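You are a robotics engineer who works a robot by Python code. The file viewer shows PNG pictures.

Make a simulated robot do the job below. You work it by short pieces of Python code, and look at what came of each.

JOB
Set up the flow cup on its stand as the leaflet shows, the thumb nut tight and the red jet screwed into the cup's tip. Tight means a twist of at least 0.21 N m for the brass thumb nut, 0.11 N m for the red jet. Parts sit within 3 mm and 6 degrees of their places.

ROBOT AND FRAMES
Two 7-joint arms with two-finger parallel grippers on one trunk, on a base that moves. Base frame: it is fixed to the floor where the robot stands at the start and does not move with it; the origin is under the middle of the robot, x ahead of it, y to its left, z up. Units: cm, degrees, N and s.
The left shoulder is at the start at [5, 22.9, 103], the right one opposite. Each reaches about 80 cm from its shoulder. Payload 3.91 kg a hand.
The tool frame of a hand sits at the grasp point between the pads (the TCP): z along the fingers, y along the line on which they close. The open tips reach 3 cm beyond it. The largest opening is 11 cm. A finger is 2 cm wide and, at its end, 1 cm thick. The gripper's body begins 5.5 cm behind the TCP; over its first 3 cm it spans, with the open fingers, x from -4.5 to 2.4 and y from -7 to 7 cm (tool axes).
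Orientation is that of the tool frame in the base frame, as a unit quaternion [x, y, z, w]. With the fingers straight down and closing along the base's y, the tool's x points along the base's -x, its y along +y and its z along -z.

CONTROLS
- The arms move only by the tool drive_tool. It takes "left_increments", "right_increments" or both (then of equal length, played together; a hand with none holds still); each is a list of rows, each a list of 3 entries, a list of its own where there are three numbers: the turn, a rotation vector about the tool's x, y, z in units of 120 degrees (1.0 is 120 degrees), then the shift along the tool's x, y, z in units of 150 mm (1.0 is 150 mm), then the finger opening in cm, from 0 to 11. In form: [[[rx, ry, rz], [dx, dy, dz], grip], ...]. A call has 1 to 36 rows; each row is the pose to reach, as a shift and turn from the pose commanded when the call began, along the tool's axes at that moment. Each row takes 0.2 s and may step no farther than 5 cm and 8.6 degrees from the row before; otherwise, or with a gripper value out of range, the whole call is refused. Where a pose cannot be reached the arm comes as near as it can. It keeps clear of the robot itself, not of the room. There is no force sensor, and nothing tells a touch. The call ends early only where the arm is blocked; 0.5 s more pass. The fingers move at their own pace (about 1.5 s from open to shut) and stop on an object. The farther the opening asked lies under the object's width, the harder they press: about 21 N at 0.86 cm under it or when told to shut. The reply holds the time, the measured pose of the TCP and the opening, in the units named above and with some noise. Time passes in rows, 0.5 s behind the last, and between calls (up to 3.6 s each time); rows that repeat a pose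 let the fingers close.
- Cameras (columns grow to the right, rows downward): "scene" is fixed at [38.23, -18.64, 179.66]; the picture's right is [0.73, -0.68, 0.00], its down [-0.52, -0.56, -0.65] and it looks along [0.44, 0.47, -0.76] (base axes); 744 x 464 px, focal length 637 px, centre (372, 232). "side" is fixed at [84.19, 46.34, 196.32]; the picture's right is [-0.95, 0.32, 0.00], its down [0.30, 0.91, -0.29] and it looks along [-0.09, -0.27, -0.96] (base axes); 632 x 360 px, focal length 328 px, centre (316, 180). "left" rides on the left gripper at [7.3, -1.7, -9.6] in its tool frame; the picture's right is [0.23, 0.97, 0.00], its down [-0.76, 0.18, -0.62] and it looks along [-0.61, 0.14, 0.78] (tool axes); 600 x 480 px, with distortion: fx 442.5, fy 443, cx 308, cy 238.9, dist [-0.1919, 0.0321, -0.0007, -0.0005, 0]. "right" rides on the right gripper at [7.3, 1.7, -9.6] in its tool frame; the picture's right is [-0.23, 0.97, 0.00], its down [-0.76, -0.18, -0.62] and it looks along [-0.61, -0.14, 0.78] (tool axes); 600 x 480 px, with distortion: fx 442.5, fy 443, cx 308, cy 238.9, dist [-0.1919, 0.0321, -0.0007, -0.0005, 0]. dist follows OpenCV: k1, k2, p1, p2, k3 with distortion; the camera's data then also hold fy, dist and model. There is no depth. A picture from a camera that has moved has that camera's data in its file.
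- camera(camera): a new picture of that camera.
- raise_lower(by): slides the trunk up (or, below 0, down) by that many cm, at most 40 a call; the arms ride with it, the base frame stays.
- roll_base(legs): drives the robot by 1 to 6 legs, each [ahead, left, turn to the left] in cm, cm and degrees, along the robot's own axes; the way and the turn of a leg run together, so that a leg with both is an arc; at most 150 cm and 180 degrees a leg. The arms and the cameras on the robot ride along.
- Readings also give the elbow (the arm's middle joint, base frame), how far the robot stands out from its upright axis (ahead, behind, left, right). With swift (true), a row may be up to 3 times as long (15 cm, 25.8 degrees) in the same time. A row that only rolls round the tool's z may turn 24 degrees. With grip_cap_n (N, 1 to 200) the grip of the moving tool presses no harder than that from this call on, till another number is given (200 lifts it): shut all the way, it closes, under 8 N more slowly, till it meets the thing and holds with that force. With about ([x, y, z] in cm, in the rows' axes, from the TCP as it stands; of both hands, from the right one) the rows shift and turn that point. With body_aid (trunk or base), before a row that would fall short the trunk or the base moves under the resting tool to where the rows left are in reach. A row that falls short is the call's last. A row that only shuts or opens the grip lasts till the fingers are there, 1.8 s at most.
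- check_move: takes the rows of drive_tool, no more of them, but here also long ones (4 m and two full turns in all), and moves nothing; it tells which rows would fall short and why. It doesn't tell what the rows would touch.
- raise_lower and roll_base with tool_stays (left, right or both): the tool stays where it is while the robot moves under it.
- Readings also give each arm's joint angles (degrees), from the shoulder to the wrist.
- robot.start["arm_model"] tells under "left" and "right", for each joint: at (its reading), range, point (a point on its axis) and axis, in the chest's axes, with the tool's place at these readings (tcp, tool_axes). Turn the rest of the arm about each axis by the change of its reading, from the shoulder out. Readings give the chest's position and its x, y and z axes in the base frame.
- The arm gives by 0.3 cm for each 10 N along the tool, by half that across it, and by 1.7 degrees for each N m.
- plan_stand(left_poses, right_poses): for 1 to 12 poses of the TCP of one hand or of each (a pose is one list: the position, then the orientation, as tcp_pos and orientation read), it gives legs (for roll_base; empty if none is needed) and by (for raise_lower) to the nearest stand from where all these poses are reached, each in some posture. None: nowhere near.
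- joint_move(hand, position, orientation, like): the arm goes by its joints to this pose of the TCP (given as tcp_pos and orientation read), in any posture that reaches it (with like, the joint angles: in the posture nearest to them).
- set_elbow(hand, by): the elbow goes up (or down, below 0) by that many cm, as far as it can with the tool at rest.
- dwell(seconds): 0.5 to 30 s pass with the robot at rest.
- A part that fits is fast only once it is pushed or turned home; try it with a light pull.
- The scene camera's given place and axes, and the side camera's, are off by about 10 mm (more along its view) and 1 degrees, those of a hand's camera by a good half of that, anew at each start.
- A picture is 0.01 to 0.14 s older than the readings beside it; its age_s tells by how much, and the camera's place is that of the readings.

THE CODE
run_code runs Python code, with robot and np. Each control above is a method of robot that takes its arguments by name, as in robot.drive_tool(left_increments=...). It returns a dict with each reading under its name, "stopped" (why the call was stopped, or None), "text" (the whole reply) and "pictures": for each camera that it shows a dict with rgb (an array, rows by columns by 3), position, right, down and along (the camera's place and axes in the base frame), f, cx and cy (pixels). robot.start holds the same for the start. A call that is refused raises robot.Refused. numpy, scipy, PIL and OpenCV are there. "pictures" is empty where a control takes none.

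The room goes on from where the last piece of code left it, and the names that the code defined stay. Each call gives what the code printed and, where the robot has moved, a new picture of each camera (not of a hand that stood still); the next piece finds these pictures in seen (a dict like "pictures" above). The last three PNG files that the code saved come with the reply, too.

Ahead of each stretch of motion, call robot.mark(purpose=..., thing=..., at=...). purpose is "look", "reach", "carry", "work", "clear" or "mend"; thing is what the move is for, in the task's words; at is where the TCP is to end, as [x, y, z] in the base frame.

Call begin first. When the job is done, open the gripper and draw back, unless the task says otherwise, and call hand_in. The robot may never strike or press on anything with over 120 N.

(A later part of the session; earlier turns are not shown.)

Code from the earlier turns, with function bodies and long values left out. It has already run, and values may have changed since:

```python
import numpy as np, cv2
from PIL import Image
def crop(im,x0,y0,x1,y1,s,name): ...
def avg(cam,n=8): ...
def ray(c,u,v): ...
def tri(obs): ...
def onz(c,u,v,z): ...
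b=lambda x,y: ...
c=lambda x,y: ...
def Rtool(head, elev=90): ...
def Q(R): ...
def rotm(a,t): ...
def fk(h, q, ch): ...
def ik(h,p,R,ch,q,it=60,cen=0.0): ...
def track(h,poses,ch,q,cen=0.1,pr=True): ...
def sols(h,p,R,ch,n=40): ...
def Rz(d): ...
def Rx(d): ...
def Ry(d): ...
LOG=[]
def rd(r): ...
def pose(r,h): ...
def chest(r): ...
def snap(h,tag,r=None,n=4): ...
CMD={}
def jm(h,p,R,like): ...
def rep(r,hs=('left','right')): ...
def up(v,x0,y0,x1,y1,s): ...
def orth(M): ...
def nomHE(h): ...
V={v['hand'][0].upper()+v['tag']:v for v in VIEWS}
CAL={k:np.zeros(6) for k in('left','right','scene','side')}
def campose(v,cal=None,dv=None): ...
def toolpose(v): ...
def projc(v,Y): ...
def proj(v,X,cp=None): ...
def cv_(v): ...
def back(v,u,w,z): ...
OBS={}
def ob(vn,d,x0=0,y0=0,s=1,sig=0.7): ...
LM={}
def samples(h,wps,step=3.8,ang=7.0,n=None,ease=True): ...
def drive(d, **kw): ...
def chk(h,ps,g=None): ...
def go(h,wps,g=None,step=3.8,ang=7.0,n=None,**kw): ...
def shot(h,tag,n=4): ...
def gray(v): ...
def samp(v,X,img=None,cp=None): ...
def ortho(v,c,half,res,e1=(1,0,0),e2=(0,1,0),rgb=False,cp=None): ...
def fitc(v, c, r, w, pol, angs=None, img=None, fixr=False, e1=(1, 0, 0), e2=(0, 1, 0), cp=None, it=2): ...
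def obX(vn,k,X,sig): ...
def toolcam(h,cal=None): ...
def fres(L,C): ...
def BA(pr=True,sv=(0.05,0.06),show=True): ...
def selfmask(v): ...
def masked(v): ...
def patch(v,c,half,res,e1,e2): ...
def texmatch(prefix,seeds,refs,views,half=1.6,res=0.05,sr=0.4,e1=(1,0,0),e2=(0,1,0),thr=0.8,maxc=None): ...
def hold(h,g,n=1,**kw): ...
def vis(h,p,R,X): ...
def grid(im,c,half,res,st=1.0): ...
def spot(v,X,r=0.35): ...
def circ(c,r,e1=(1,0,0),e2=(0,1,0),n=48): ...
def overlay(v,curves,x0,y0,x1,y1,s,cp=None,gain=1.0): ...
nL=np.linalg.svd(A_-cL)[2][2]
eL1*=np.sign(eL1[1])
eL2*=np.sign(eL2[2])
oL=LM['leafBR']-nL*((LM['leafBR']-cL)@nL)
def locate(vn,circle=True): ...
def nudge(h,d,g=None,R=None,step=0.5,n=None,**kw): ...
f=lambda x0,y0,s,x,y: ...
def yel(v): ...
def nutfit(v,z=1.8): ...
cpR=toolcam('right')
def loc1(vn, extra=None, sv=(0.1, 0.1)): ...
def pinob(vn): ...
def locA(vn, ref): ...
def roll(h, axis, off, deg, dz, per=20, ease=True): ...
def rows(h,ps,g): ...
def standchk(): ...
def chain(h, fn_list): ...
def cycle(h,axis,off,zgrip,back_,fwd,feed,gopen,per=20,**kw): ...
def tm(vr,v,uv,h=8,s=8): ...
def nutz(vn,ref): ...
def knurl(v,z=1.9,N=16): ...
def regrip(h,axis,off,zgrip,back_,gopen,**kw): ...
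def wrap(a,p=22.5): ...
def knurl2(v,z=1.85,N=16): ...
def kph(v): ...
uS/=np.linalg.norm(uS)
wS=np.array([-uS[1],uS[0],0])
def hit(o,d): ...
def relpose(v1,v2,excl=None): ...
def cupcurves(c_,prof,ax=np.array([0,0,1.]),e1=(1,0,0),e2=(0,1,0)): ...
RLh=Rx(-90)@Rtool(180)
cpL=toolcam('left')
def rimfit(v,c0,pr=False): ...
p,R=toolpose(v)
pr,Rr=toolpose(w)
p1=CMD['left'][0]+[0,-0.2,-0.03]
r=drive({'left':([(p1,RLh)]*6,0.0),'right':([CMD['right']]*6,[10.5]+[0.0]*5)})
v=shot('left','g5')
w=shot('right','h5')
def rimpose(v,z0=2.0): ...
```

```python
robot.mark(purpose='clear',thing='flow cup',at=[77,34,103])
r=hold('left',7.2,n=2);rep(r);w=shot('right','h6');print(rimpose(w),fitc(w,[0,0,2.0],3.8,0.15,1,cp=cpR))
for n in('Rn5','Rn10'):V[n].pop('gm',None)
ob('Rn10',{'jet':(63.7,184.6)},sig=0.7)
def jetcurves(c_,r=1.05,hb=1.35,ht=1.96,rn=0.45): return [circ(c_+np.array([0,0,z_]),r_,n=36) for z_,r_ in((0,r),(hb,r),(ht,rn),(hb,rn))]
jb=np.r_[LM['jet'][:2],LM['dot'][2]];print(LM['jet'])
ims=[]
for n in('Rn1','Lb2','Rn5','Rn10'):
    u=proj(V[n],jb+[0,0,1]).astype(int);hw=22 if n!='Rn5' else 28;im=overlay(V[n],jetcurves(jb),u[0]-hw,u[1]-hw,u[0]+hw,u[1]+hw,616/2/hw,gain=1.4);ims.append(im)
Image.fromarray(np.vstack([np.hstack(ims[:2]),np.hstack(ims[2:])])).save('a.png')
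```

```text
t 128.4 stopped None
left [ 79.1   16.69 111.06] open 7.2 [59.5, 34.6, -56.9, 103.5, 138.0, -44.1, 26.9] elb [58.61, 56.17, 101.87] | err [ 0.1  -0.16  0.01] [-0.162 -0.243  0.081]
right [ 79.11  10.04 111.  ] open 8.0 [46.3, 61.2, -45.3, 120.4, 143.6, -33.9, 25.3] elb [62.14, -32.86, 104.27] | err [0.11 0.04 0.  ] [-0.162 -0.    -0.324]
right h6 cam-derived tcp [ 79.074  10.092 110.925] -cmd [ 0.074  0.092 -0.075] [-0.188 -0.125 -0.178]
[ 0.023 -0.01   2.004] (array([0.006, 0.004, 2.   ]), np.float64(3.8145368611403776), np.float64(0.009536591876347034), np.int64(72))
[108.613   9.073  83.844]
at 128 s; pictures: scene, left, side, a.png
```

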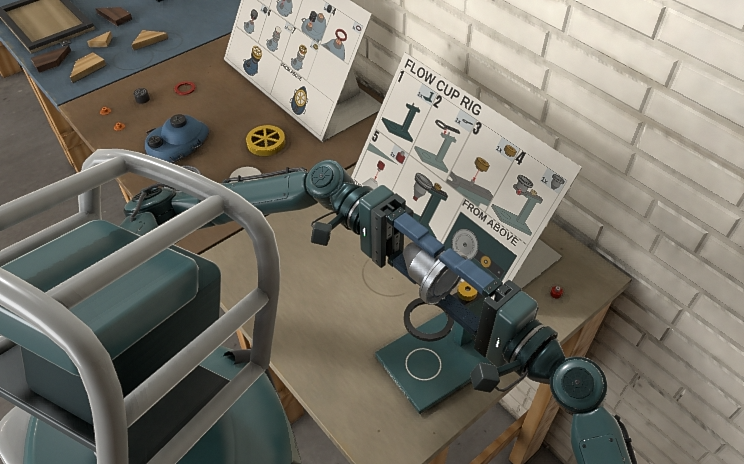

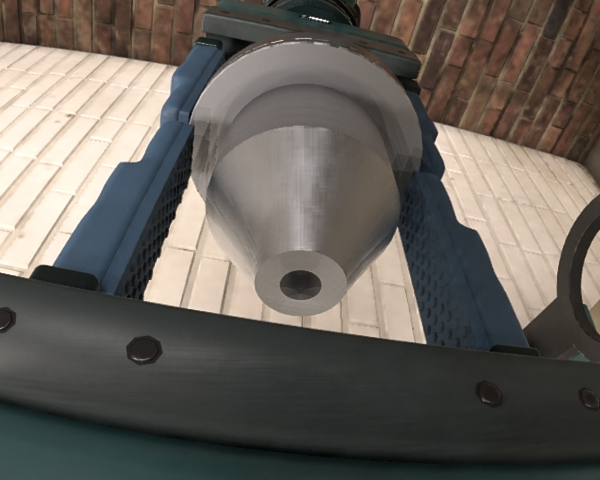

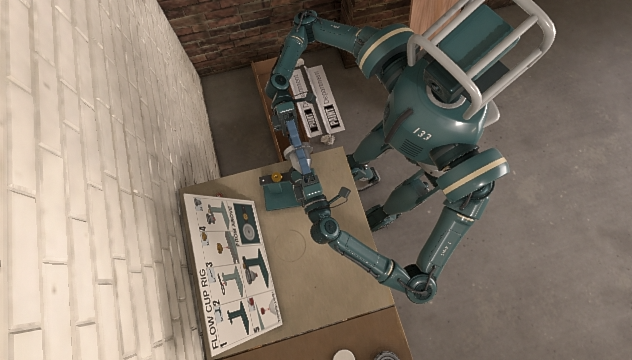

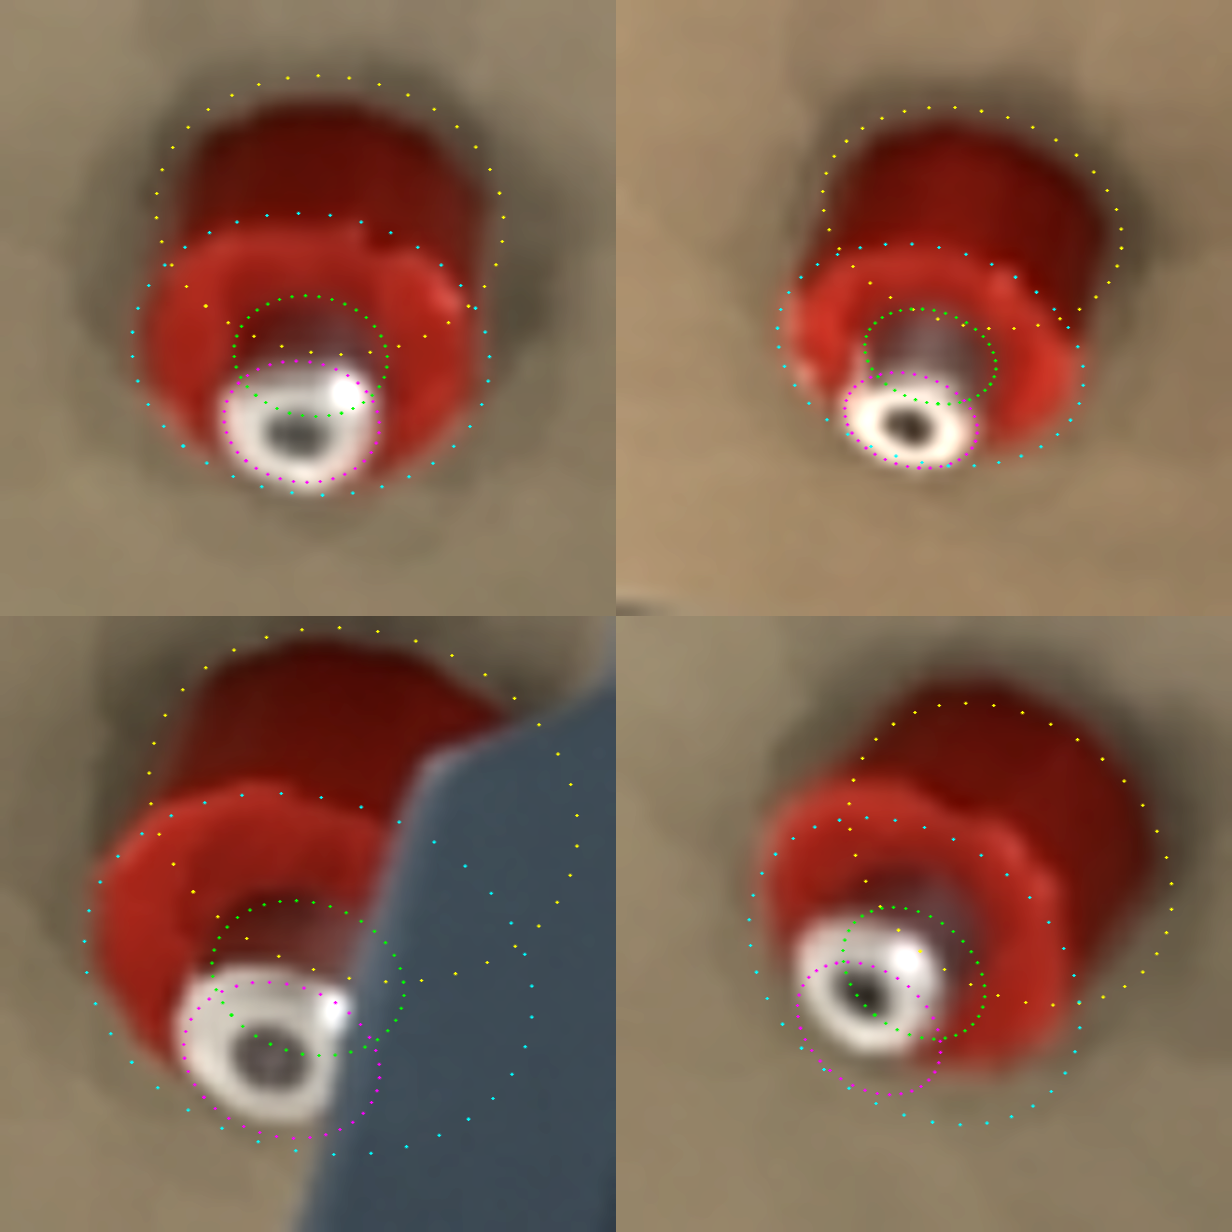

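```python
RLj=Rtool(-85,6);PLj=np.array([76.8,31,100.])
p0,R0=CMD['left'];ps=samples('left',[(p0+[0,9,0],R0),(PLj,RLj)]);print(len(ps),chk('left',ps,7.2))
robot.mark(purpose='clear',thing='flow cup',at=PLj.tolist())
r=drive({'left':(ps,[7.2]*5+[4.0]*(len(ps)-5))});rep(r,['left']);shot('left','j0')
RC=np.array([79.84,14.98,97.66]);Rc=Rtool(171);CO=np.array([0.02,0,2.0])
pc=RC-Rc@CO+[0,0,7.24+1.0];print(pc)
ps=samples('right',[((79.5,13.5,110.5),Rx(25)@Rtool(174)),(pc,Rc)],step=3,ang=6);print(len(ps),chk('right',ps))
robot.mark(purpose='carry',thing='flow cup',at=[79.84,14.98,100.9])
r=drive({'right':(ps,0.0)});rep(r,['right']);w=shot('right','k1');print(rimpose(w));v=shot('left','j1')
```

```text
17 every row is in reach
t 132.3 stopped None
left [76.68 30.94 99.93] open 3.96 [43.4, 55.6, -52.6, 103.1, 146.9, -55.7, 96.6] elb [48.13, 62.72, 101.72] | err [-0.12 -0.06 -0.07] [ 0.024  0.026 -0.005]
left j0 cam-derived tcp [ 76.606  30.852 100.004] -cmd [-0.194 -0.148  0.004] [-0.054 -0.084  0.076]
[ 79.86   14.977 107.9  ]
17 every row is in reach
t 136.0 stopped None
right [ 80.15  14.95 107.73] open 8.0 [105.9, 22.6, -87.3, 96.0, 105.8, -97.0, 92.8] elb [74.91, -13.94, 122.93] | err [ 0.29  -0.027 -0.17 ] [ 0.009  0.114 -0.175]
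right k1 cam-derived tcp [ 79.999  15.073 107.74 ] -cmd [ 0.139  0.096 -0.16 ] [ 0.176  0.173 -0.125]
[ 0.031 -0.01   2.013]
left j1 cam-derived tcp [76.663 30.834 99.98 ] -cmd [-0.137 -0.166 -0.02 ] [-0.042 -0.165  0.048]
at 136 s; pictures: scene, right, left, side
```

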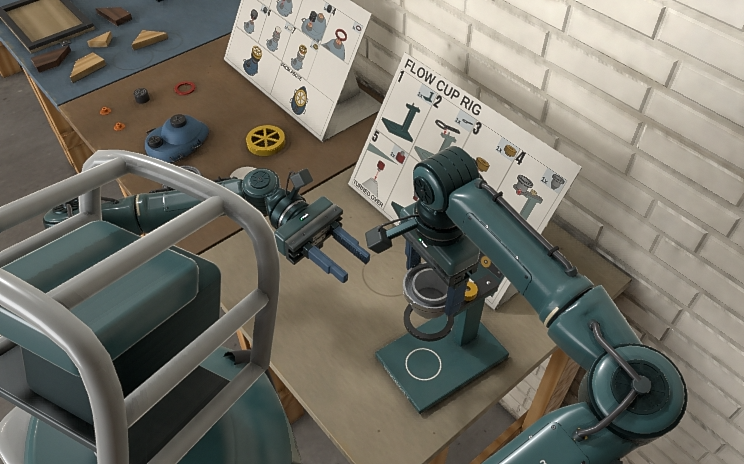

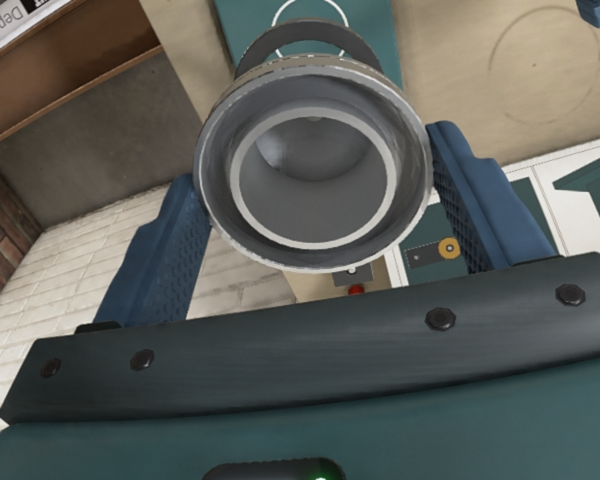

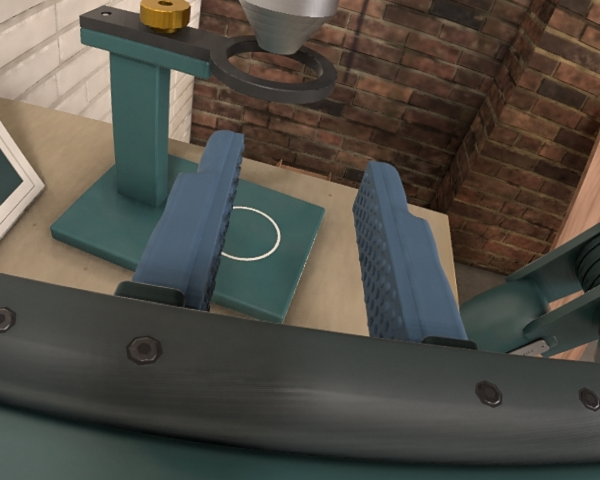

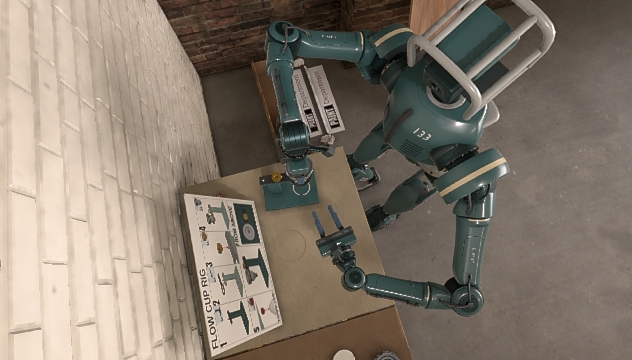

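```python
r=nudge('right',[-0.03,0,-3.45],g=0.0,step=1.3);rep(r,['right']);w=shot('right','k2');v=shot('left','j2');locate('Rk2');p,R=loc1('Rk2');co=rimpose(w);print(co,'body start centre',p+R@(co+[0,0,4.35]),'ring',RC)
a=fitc(V['Rn13'],[79.84,14.97,97.68],2.83,0.2,0,angs=np.arange(100,330,3));print(a)
ob('Lj2',{'pin':(106,14.5)},sig=1.0);locate('Lj2');loc1('Lj2')
Image.fromarray(overlay(v,[circ(RC,2.84,n=60),circ(RC,3.78,n=60),circ(p+R@(co+[0,0,7.24]),1.1,n=30),circ(p+R@(co+[0,0,4.35]),2.8,n=60)],190,0,360,130,7,gain=1.3)).save('a.png')
```

```text
t 138.1 stopped None
right [ 79.81  15.03 104.43] open 8.0 [102.6, 23.5, -89.0, 98.7, 102.5, -94.0, 93.8] elb [75.06, -14.36, 120.8] | err [-0.02   0.053 -0.02 ] [ 0.246  0.21  -0.061]
right k2 cam-derived tcp [ 79.794  14.999 104.385] -cmd [-0.036  0.022 -0.065] [ 0.219  0.201 -0.142]
left j2 cam-derived tcp [ 76.657  30.845 100.   ] -cmd [-0.143 -0.155 -0.   ] [-0.038 -0.182  0.055]
_t {'Rk2': 8}
_l {}
Rk2 ['circle', 'dot', 'stain']
Rk2 11 tcp [ 79.824  14.965 104.419] +- [0.04 0.05 0.05] -cmd [-0.006 -0.012 -0.031] [ 0.183  0.159 -0.165]
[ 0.03  -0.011  2.014] body start centre [79.775 14.979 98.055] ring [79.84 14.98 97.66]
(array([79.936, 14.98 , 97.68 ]), np.float64(2.8564780789693045), np.float64(0.027509071508412974), np.int64(76))
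_t {}
_l {}
Lj2 ['pin', 'circle']
Lj2 2 tcp [76.714 30.94  99.878] +- [0.05 0.06 0.05] -cmd [-0.086 -0.06  -0.122] [ 0.048 -0.147  0.094]
at 138 s; pictures: scene, right, side, a.png
```

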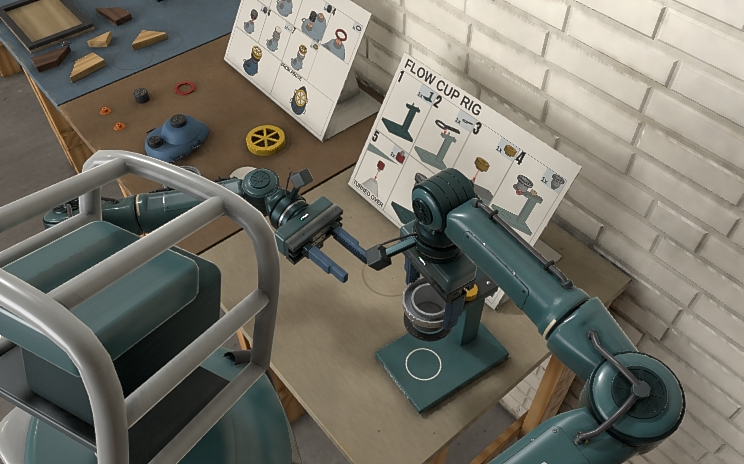

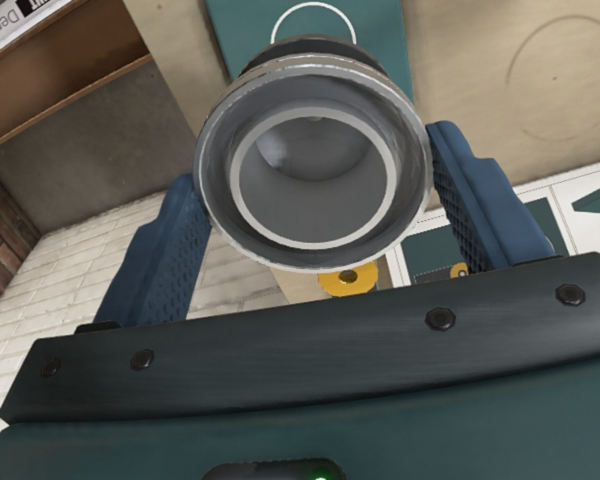

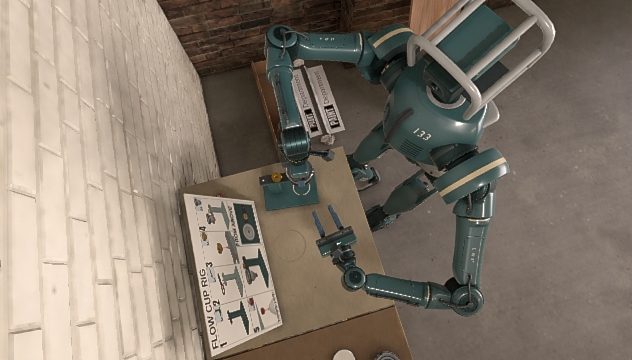

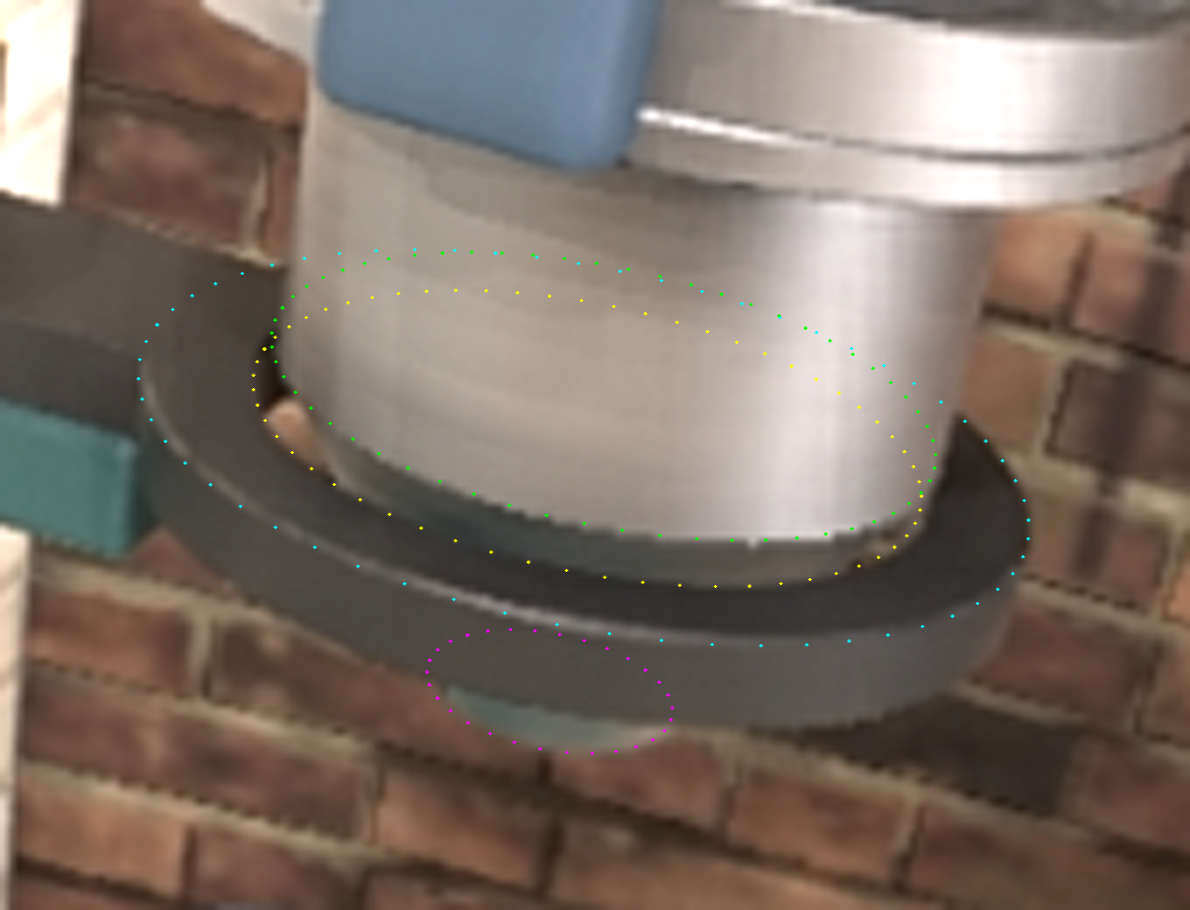

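```python
p0,R0=CMD['right'];r=go('right',[(p0+[0.08,0,-0.3],R0),(p0+[0.08,0,-3.6],R0)],0.0,step=0.6);rep(r,['right']);w=shot('right','k3');v=shot('left','j3');V['Lj3']['dv']=V['Lj2']['dv']+np.r_[V['Lj2']['position']-V['Lj3']['position'],0,0,0];locate('Rk3');p,R=loc1('Rk3');co=rimpose(w);print(co,'rim centre',p+R@co)
Image.fromarray(overlay(v,[circ(RC,3.78,n=60),circ(RC-[0,0,5.99],1.1,n=30),circ(RC-[0,0,3.1],2.8,n=60)],190,0,360,170,6,gain=1.3)).save('a.png')
```

```text
t 140.1 stopped None
right [ 79.98  14.99 100.9 ] open 8.0 [99.2, 23.6, -91.1, 99.9, 98.7, -91.2, 94.3] elb [75.44, -14.44, 119.13] | err [0.07  0.013 0.05 ] [-0.009 -0.114 -0.061]
right k3 cam-derived tcp [ 79.91   15.026 100.843] -cmd [ 0.     0.049 -0.007] [-0.103  0.104 -0.133]
left j3 cam-derived tcp [ 76.659  30.836 100.007] -cmd [-0.141 -0.164  0.007] [-0.025 -0.196  0.056]
_t {'Rk3': 5}
_l {}
Rk3 ['circle', 'dot', 'stain']
Rk3 8 tcp [ 79.941  15.015 100.927] +- [0.04 0.05 0.05] -cmd [0.032 0.038 0.077] [-0.058  0.048 -0.131]
[ 0.05  -0.007  1.985] rim centre [79.889 15.014 98.942]
at 140 s; pictures: scene, right, side, a.png
```

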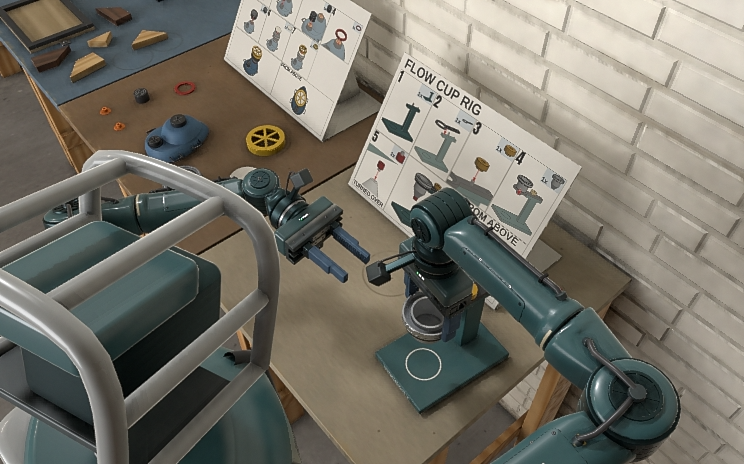

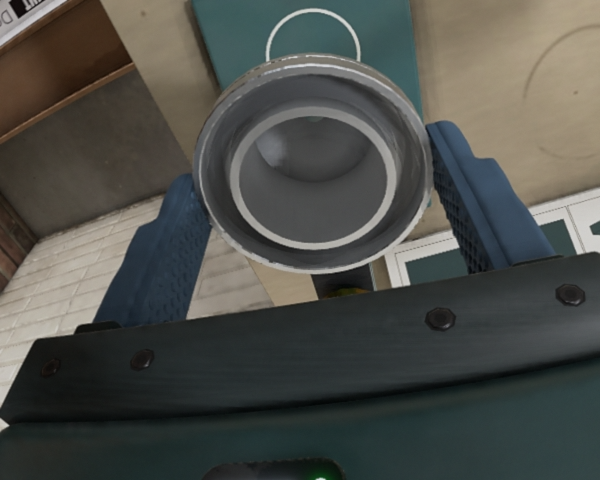

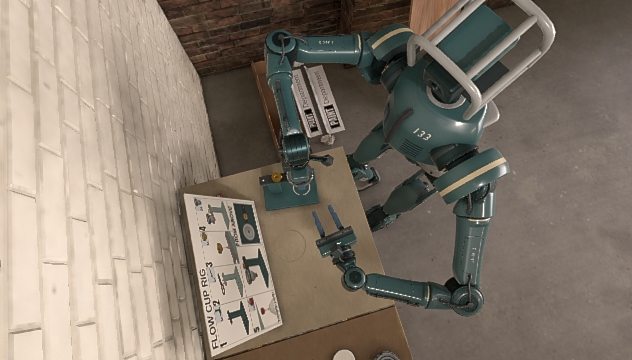

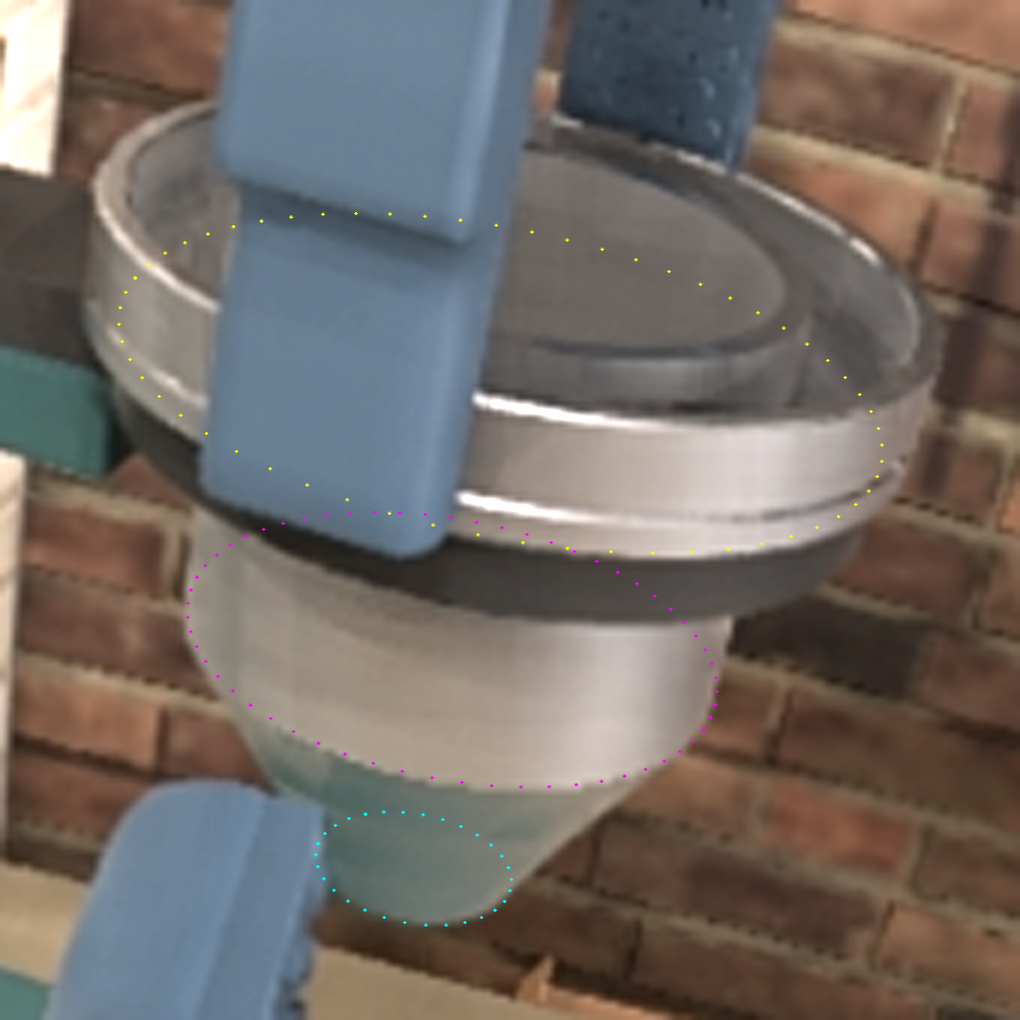

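```python
JB=np.r_[LM['jet'][:2],LM['dot'][2]];VC=np.array([0.96,0,3.02])
def jetpose(psi,tilt,dz=0,back_=0):
    R=Rtool(psi,90-tilt)@Rz(180);Vp=JB+[-0.2*np.cos(np.radians(psi)),-0.2*np.sin(np.radians(psi)),1.40+dz];return Vp-R@VC-back_*R[:,2],R
ch=chest(LOG[-1]);print(ch)
p0,R0=CMD['right']
for psi,tilt in((55,25),(50,25),(50,22),(55,20),(55,30)):
    p,R=jetpose(psi,tilt);q,e,Pp=ik('right',p,R,ch,[76,20,-80,40,92,-60,-35],cen=0.05)
    ps=samples('right',[(p0+[0,0,5],R0),((92,3,106),Rtool(205,82)),jetpose(psi,tilt,4,4),(p,R)],step=4.5,ang=8)
    print(psi,tilt,p,q.round(0),round(e,2),len(ps),chk('right',ps,3))
```

```text
(36.95, 13.1, 114.56, 9.2)
55 25 [108.265   8.576  86.426] [ 76.  12. -75.  29.  87. -62. -35.] 0.0 15 every row is in reach
50 25 [108.223   8.609  86.426] [ 76.  14. -77.  33.  85. -61. -26.] 0.0 14 every row is in reach
50 22 [108.329   8.735  86.443] [ 77.  10. -77.  26.  85. -64. -29.] 0.0 14 every row is in reach
55 20 [108.423   8.802  86.449] [ 79.   1. -74.   8.  87. -66. -44.] 0.09 14 right hand would fall short: row 14 (row 14: the arm is stretched; short by 0.6 cm and 0.0 degrees; the last pose is in reach with the trunk moved by -5.0 cm; with body_aid the robot looks for a place from which the rows are in reach)
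55 30 [108.109   8.353  86.379] [ 73.  18. -74.  38.  88. -58. -33.] 0.0 15 every row is in reach
at 140 s; pictures: scene, side
```

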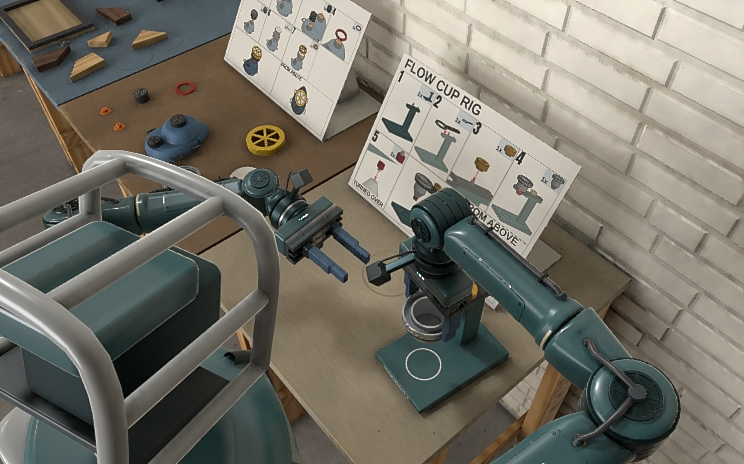

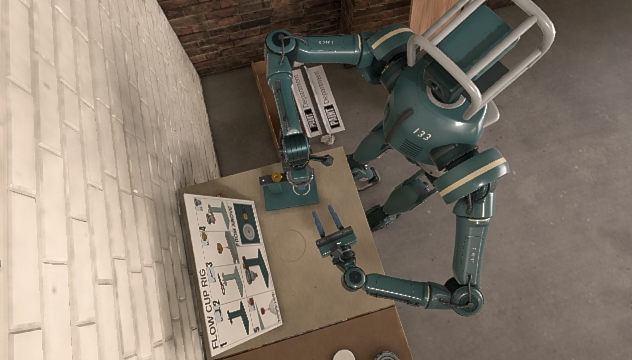

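```python
def box(x,y,z,n=5): return np.array([[a,b_,c_] for a in np.linspace(*x,n) for b_ in np.linspace(*y,2*n) for c_ in np.linspace(*z,n)])
def handpts(h,o):
    s=-1 if h=='left' else 1
    return np.vstack([box((-2.4,2.4),(-7,7),(-8.5,-5.5)),box((-2.6,2.6),(-5.8,5.8),(-11.5,-8.5)),box((-4.8,-2.4),(-2,2),(-11,-6.5),3),box((5.5,10.3),(1.7*s-2.2,1.7*s+2.2),(-13.2,-8.2),4),box((-4.5,4.5),(-4.5,4.5),(-23,-11.5))]+[box((-1,1),(q*o/2,q*(o/2+1.6)),(-5.5,1),3) for q in(1,-1)]+[box((-1,1),(q*o/2,q*(o/2+1.0)),(1,3),3) for q in(1,-1)])
def dbox(Y,lo,hi): return np.linalg.norm(np.maximum(np.maximum(np.array(lo)-Y,Y-np.array(hi)),0),axis=1).min()
def clear(h,ps,o):
    Pt=handpts(h,o);X=np.vstack([p+Pt@R.T for p,R in ps]);Yl=(X-oL)@np.column_stack([eL1,eL2,nL]);Ys=np.c_[(X-LM['stud'])@uS,(X-LM['stud'])@wS,X[:,2]];rr=np.hypot(*(X-RC)[:,:2].T)
    return {k:round(float(d),1) for k,d in dict(leaflet=dbox(Yl,(-.3,0,-.3),(42,30.5,.3)),head=dbox(Ys,(-5.7,-1.4,95.6),(3.7,1.4,97.7)),nut=dbox(Ys,(-1.5,-1.5,97),(1.5,1.5,99.2)),column=dbox(Ys,(-2.2,-1.1,83),(2.2,1.1,96)),plate=dbox(Ys,(-5,-6.6,81),(13.3,6.6,83.3)),table=X[:,2].min()-81.88,cup=min(dbox(np.c_[rr,X[:,2]],(0,96.8),(4.1,99)),dbox(np.c_[rr,X[:,2]],(0,93.5),(2.8,97)))).items()}
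p0,R0=CMD['right'];J1=jetpose(55,25,5,6);J2=jetpose(55,25,1.3,0.6)
ps=samples('right',[(p0+[0,0,5.5],R0),((92,3,106),Rtool(205,82)),J1]);print(clear('right',ps[2:],9),clear('right',[J1,J2,jetpose(55,25)],3))
robot.mark(purpose='clear',thing='flow cup',at=(p0+[0,0,5.5]).tolist())
r=hold('right',9.3);rep(r,['right'])
robot.mark(purpose='reach',thing='red jet',at=jetpose(55,25)[0].tolist())
r=drive({'right':(ps,[9.3]*3+[3.0]*(len(ps)-3))});rep(r,['right']);w=shot('right','m1');v=shot('left','j4')
r=go('right',[J2],1.9,step=2);rep(r,['right']);w=shot('right','m2')
Image.fromarray(np.hstack([up(V['Rm1'],220,20,400,260,4),up(V['Rm2'],220,20,400,260,4)])).save('a.png')
```

```text
{'leaflet': 2.4, 'head': 3.9, 'nut': 3.8, 'column': 7.0, 'plate': 14.8, 'table': 11.8, 'cup': 4.2} {'leaflet': 1.4, 'head': 7.7, 'nut': 11.6, 'column': 11.1, 'plate': 11.1, 'table': 1.4, 'cup': 16.4}
t 141.3 stopped None
right [ 79.92  14.99 100.89] open 9.29 [99.1, 23.5, -91.2, 99.9, 98.6, -91.2, 94.3] elb [75.57, -14.46, 118.96] | err [0.01  0.013 0.04 ] [-0.123 -0.105 -0.061]
t 144.9 stopped None
right [106.68   6.34  96.75] open 2.97 [85.9, 23.4, -80.9, 47.2, 92.3, -69.9, -24.2] elb [75.27, -14.33, 112.81] | err [-0.131 -0.159 -0.114] [ 0.175 -0.037 -0.069]
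right m1 cam-derived tcp [106.789   6.521  96.715] -cmd [-0.022  0.022 -0.149] [ 0.134  0.059 -0.152]
left j4 cam-derived tcp [76.648 30.845 99.999] -cmd [-0.152 -0.155 -0.001] [-0.033 -0.187  0.06 ]
t 146.5 stopped None
right [108.12   8.3   88.41] open 1.87 [79.4, 14.2, -82.4, 31.5, 93.9, -62.2, -32.9] elb [75.76, -9.68, 109.02] | err [ 0.    -0.069  0.14 ] [ 0.175 -0.037 -0.069]
right m2 cam-derived tcp [108.211   8.285  88.204] -cmd [ 0.092 -0.083 -0.066] [ 0.033  0.193 -0.044]
at 147 s; pictures: scene, right, side, a.png
```

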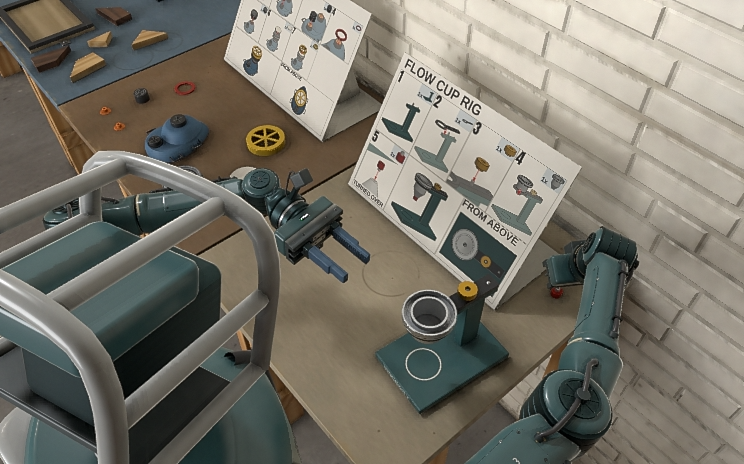

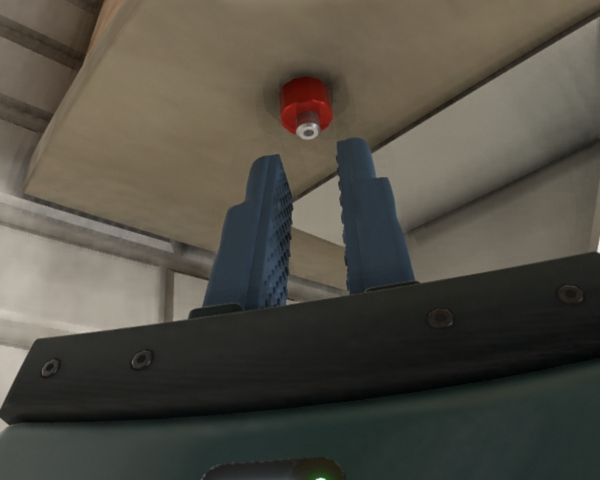

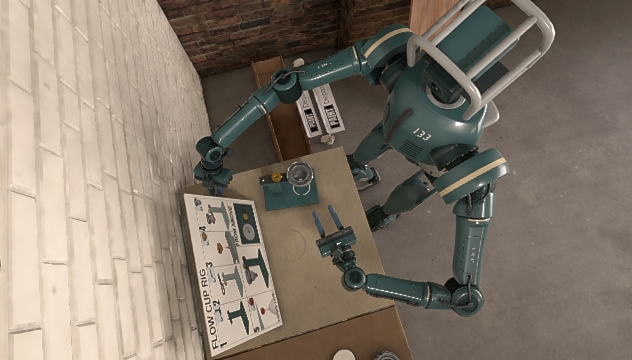

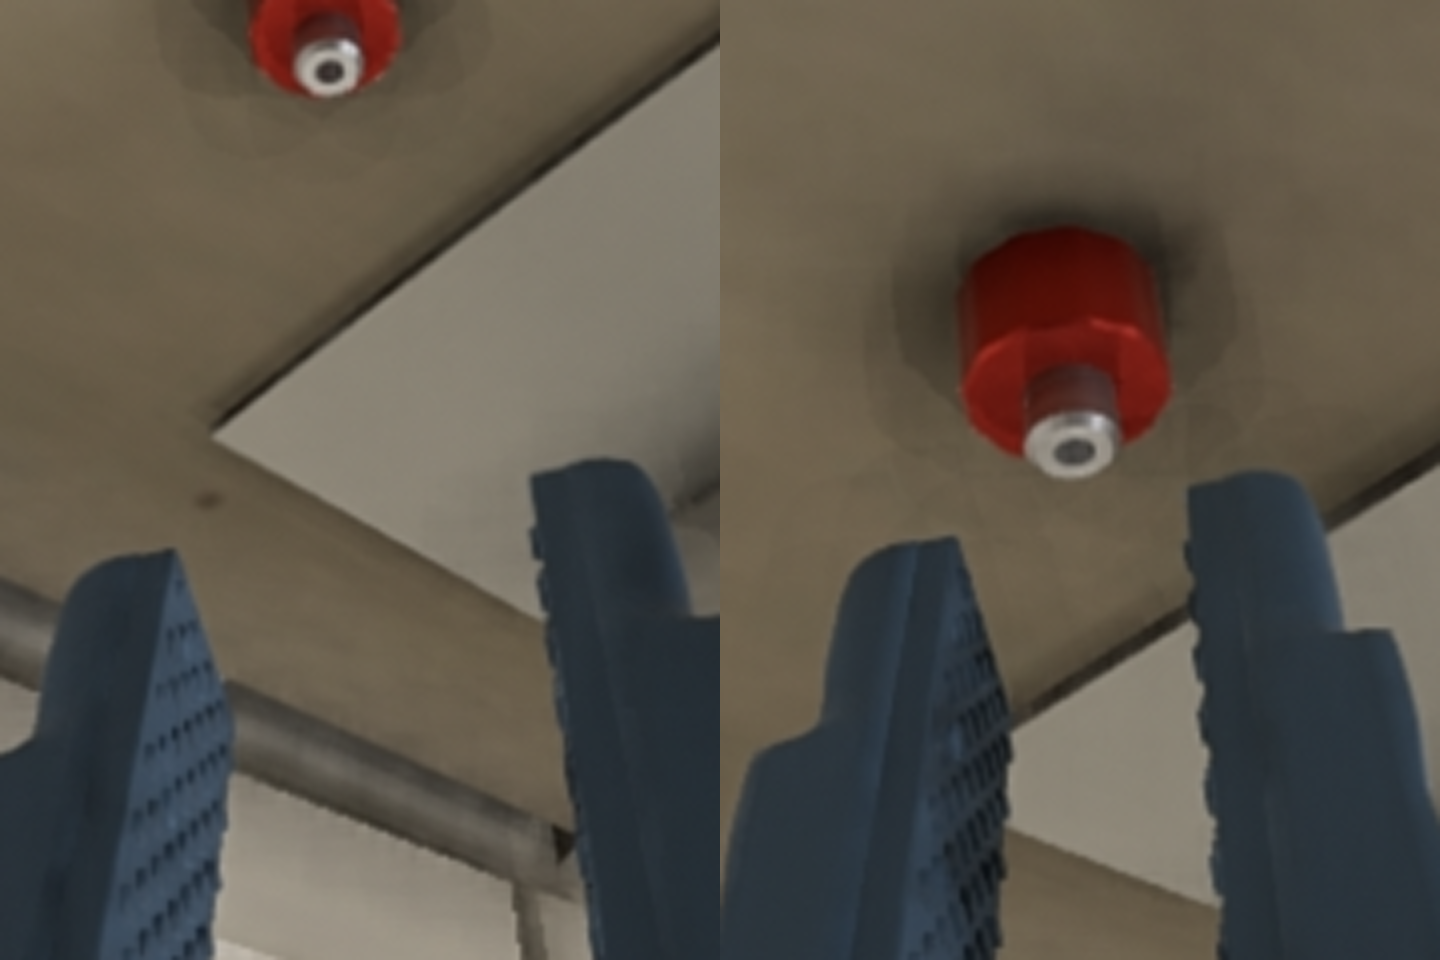

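```python
ob('Rm1',{'jet':(329,71),'flap':(211,436),'s11':(207,499)},220,20,4,0.4);ob('Rm2',{'jet':(1074-720,451)},220,20,4,0.3)
ob('Rn1',{'flap':(599,750)},0,0,2.5,0.7)
del OBS['jet']['Rn10']
w=V['Rm2']
for n in('Rm1','Rm2'):
    # the plain pose reading as a second opinion
    V[n]['dv']=np.zeros(6)
BA(pr=False,sv=(0.08,0.08));print(LM['jet'],LM['dot'],V['Rm1']['dv'],V['Rm2']['dv'],CAL['right']);cpR=toolcam('right');cpL=toolcam('left')
JB=np.r_[LM['jet'][:2],LM['dot'][2]];p,R=toolpose(w);print('tcp',p,p-CMD['right'][0],'V',p+R@VC-JB)
def red(v): return v['rgb'][...,0].astype(np.float32)-v['rgb'][...,1]
for hb in(1.3,1.4,1.5):print(hb,fitc(w,JB+[0,0,hb],1.0,0.15,-1,img=red(w),angs=np.r_[-50:25:3,85:160:3]))
print('bottom',fitc(w,JB,1.0,0.2,-1,img=red(w),angs=np.r_[175:296:3],fixr=True))
Image.fromarray(overlay(w,jetcurves(JB,1.0,1.35,LM['jet'][2]-JB[2],0.45),270,65,345,150,12,gain=1.5)).save('a.png')
```

```text
[108.636   9.08   83.963] [89.031 32.177 81.972] [-0.02  -0.047 -0.058  0.037 -0.006 -0.003] [-0.057  0.034 -0.016  0.008  0.016  0.004] [-0.036  0.45  -1.291  0.05  -0.488 -0.341]
tcp [108.151   8.321  88.186] [ 0.031 -0.047 -0.083] V [-0.263 -0.424  3.071]
1.3 (array([108.613,   9.061,  83.272]), np.float64(0.9773596309349553), np.float64(0.009460069769676505), np.int64(49))
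1.4 (array([108.54 ,   8.984,  83.372]), np.float64(0.9678245898341605), np.float64(0.007351870725427312), np.int64(49))
1.5 (array([108.475,   8.914,  83.472]), np.float64(0.9550779754595595), np.float64(0.007577669178402802), np.int64(50))
bottom (array([108.683,   9.158,  81.972]), 1.0, np.float64(0.007433919880127204), np.int64(41))
at 147 s; pictures: a.png
```

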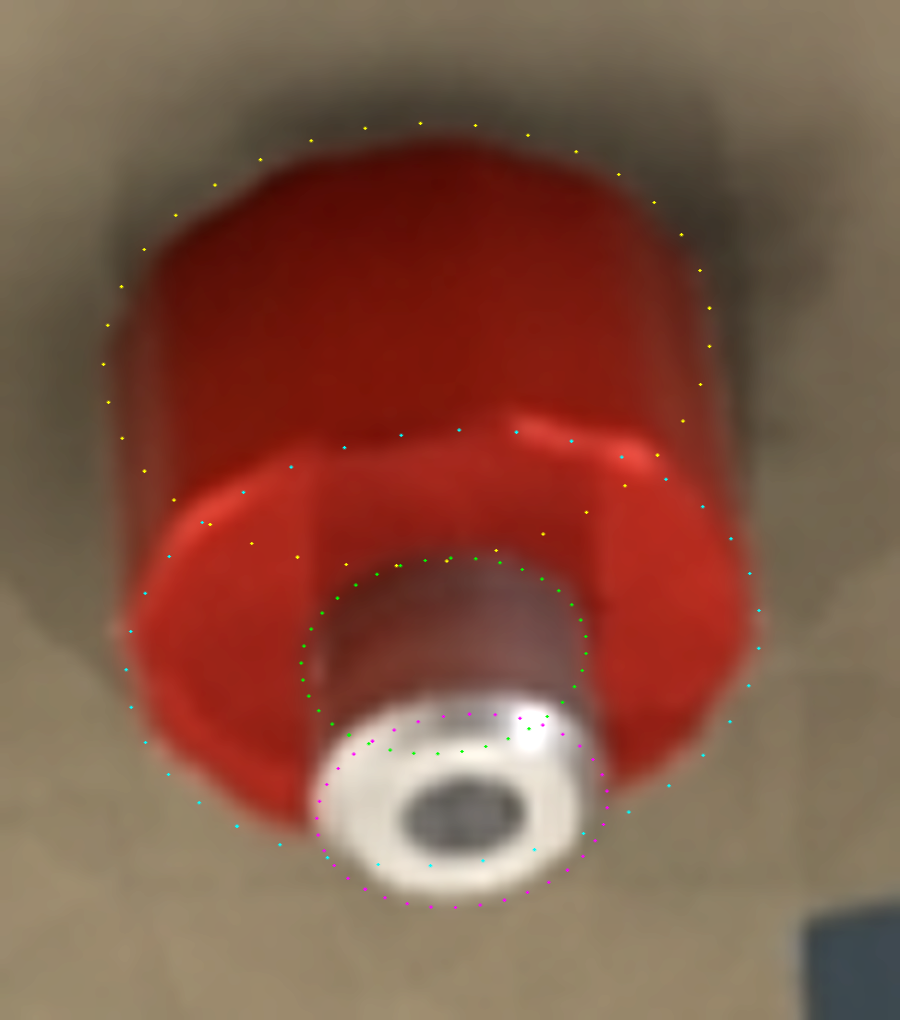

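```python
print({k:LM[k] for k in('fing','stud','pin','circle')});DZ=LM['stud'][2]-98.76;RC=np.r_[LM['circle'][:2]+[0.04,0.02],97.66+DZ];print(RC)
d=np.array([-0.115,-0.164,1.36])-(p+R@VC-JB);print(d)
p0,R0=CMD['right'];r=go('right',[(p0+d*[1,1,0.45],R0),(p0+d,R0)],1.5,step=0.45);rep(r,['right']);w=shot('right','m3')
Image.fromarray(np.clip(up(w,255,85,365,200,9)*1.5,0,255).astype(np.uint8)).save('a.png')
```

```text
{'fing': array([0.968, 0.102, 2.977]), 'stud': array([87.035, 13.853, 98.845]), 'pin': array([91.394, 13.161, 97.635]), 'circle': array([79.84 , 14.992, 83.398])}
[79.88  15.012 97.745]
[ 0.148  0.26  -1.711]
t 148.1 stopped None
right [108.25   8.54  86.49] open 1.5 [77.9, 11.8, -81.6, 27.1, 93.9, -61.0, -35.4] elb [75.92, -8.49, 108.36] | err [-0.018 -0.089 -0.068] [ 0.223  0.114 -0.035]
right m3 cam-derived tcp [108.291   8.779  86.461] -cmd [ 0.024  0.15  -0.097] [ 0.134  0.162 -0.096]
at 148 s; pictures: scene, right, side, a.png
```

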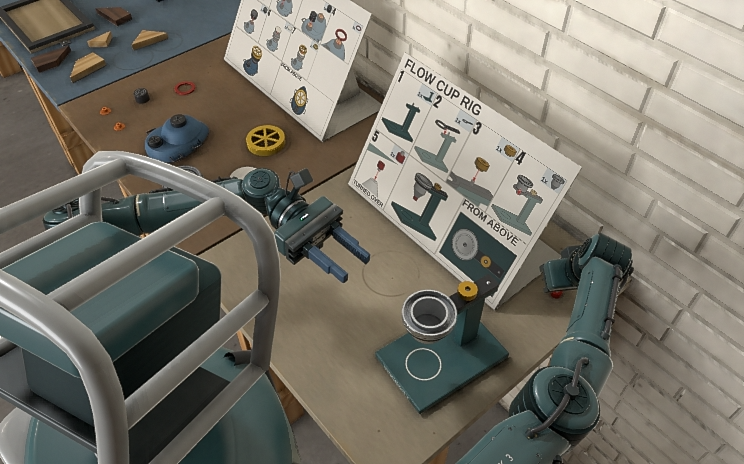

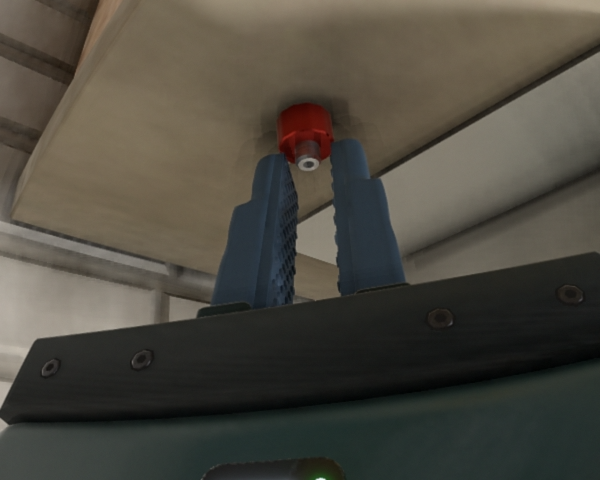

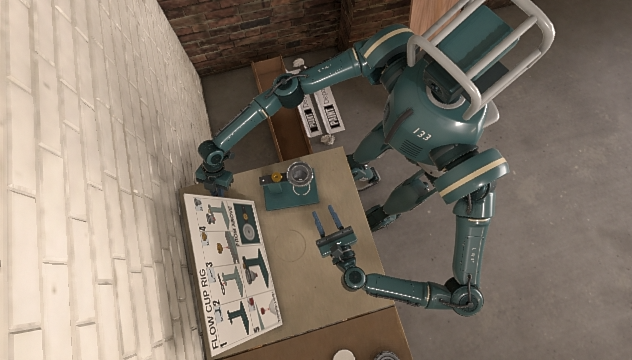

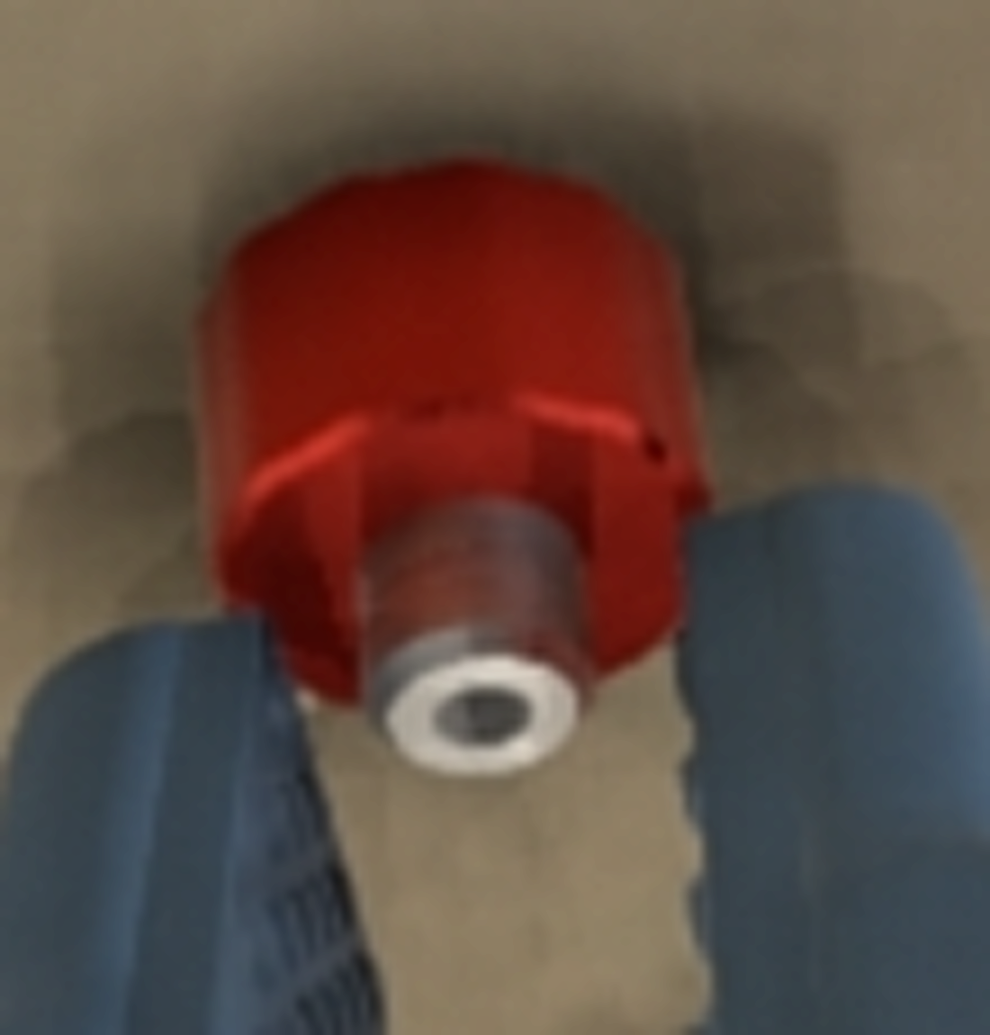

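```python
VC=np.array([0.965,0,2.99])
ob('Rm3',{'jet':(482,714)},255,85,9,0.2);p,R=loc1('Rm3',sv=(0.11,0.1));Vv=p+R@VC-JB;e_s=np.array([np.cos(np.radians(55)),np.sin(np.radians(55)),0]);e_t=np.cross([0,0,1],e_s)
print('V: s %.2f t %.2f h %.2f'%(Vv@e_s,Vv@e_t,Vv[2]))
for n in('Rm2','Rm3'):print(n,fitc(V[n],JB+[0,0,1.28],0.98,0.15,-1,img=red(V[n]),angs=np.r_[-60:-20:3,130:170:3]),fitc(V[n],JB,1.0,0.2,-1,img=red(V[n]),angs=np.r_[150:320:3]))
```

```text
Rm3 1 tcp [108.274   8.639  86.505] +- [0.04 0.04 0.04] -cmd [ 0.006  0.01  -0.054] [ 0.13   0.158 -0.108]
V: s -0.18 t 0.05 h 1.42
Rm2 (array([108.573,   9.008,  83.252]), np.float64(0.9846928442939084), np.float64(0.0076325245646584605), np.int64(28)) (array([108.687,   9.151,  81.972]), np.float64(0.9964930603658009), np.float64(0.012314609855355707), np.int64(57))
Rm3 (array([108.489,   8.915,  83.252]), np.float64(0.978465742666131), np.float64(0.01533763194321841), np.int64(28)) (array([108.686,   9.145,  81.972]), np.float64(0.9957844216407472), np.float64(0.008694954105601949), np.int64(57))
at 148 s; pictures: none, as the robot has not moved
```

```python
p0,R0=CMD['right'];p1=p0-0.04*e_t+[0,0,-0.08]-0.03*e_s
r=drive({'right':([(p1,R0)]*5,[1.5]+[0.0]*4)});rep(r,['right']);w=shot('right','m4')
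robot.mark(purpose='carry',thing='red jet',at=[77,28,104])
r=go('right',[(p1+[0,0,1.2]-0.3*e_s,R0)],0.0,step=0.4);rep(r,['right']);w=shot('right','m5')
Image.fromarray(np.clip(np.hstack([up(V[n],255,85,365,200,7) for n in('Rm4','Rm5')])*1.5,0,255).astype(np.uint8)).save('a.png')
```

```text
t 149.3 stopped None
right [108.25   8.54  86.45] open 0.77 [77.9, 11.7, -81.6, 27.0, 93.9, -61.0, -35.5] elb [75.92, -8.49, 108.36] | err [-0.034 -0.041 -0.028] [ 0.227 -0.136 -0.08 ]
right m4 cam-derived tcp [108.285   8.78   86.429] -cmd [ 0.002  0.199 -0.049] [ 0.142  0.113 -0.089]
t 150.7 stopped None
right [108.17   8.42  87.65] open 0.77 [78.7, 13.9, -81.7, 31.1, 93.1, -61.9, -33.0] elb [75.51, -9.34, 108.55] | err [ 0.059  0.085 -0.028] [ 0.175 -0.037 -0.069]
right m5 cam-derived tcp [108.09    8.407  87.571] -cmd [-0.021  0.071 -0.108] [ 0.138  0.096 -0.111]
at 151 s; pictures: scene, right, side, a.png
```

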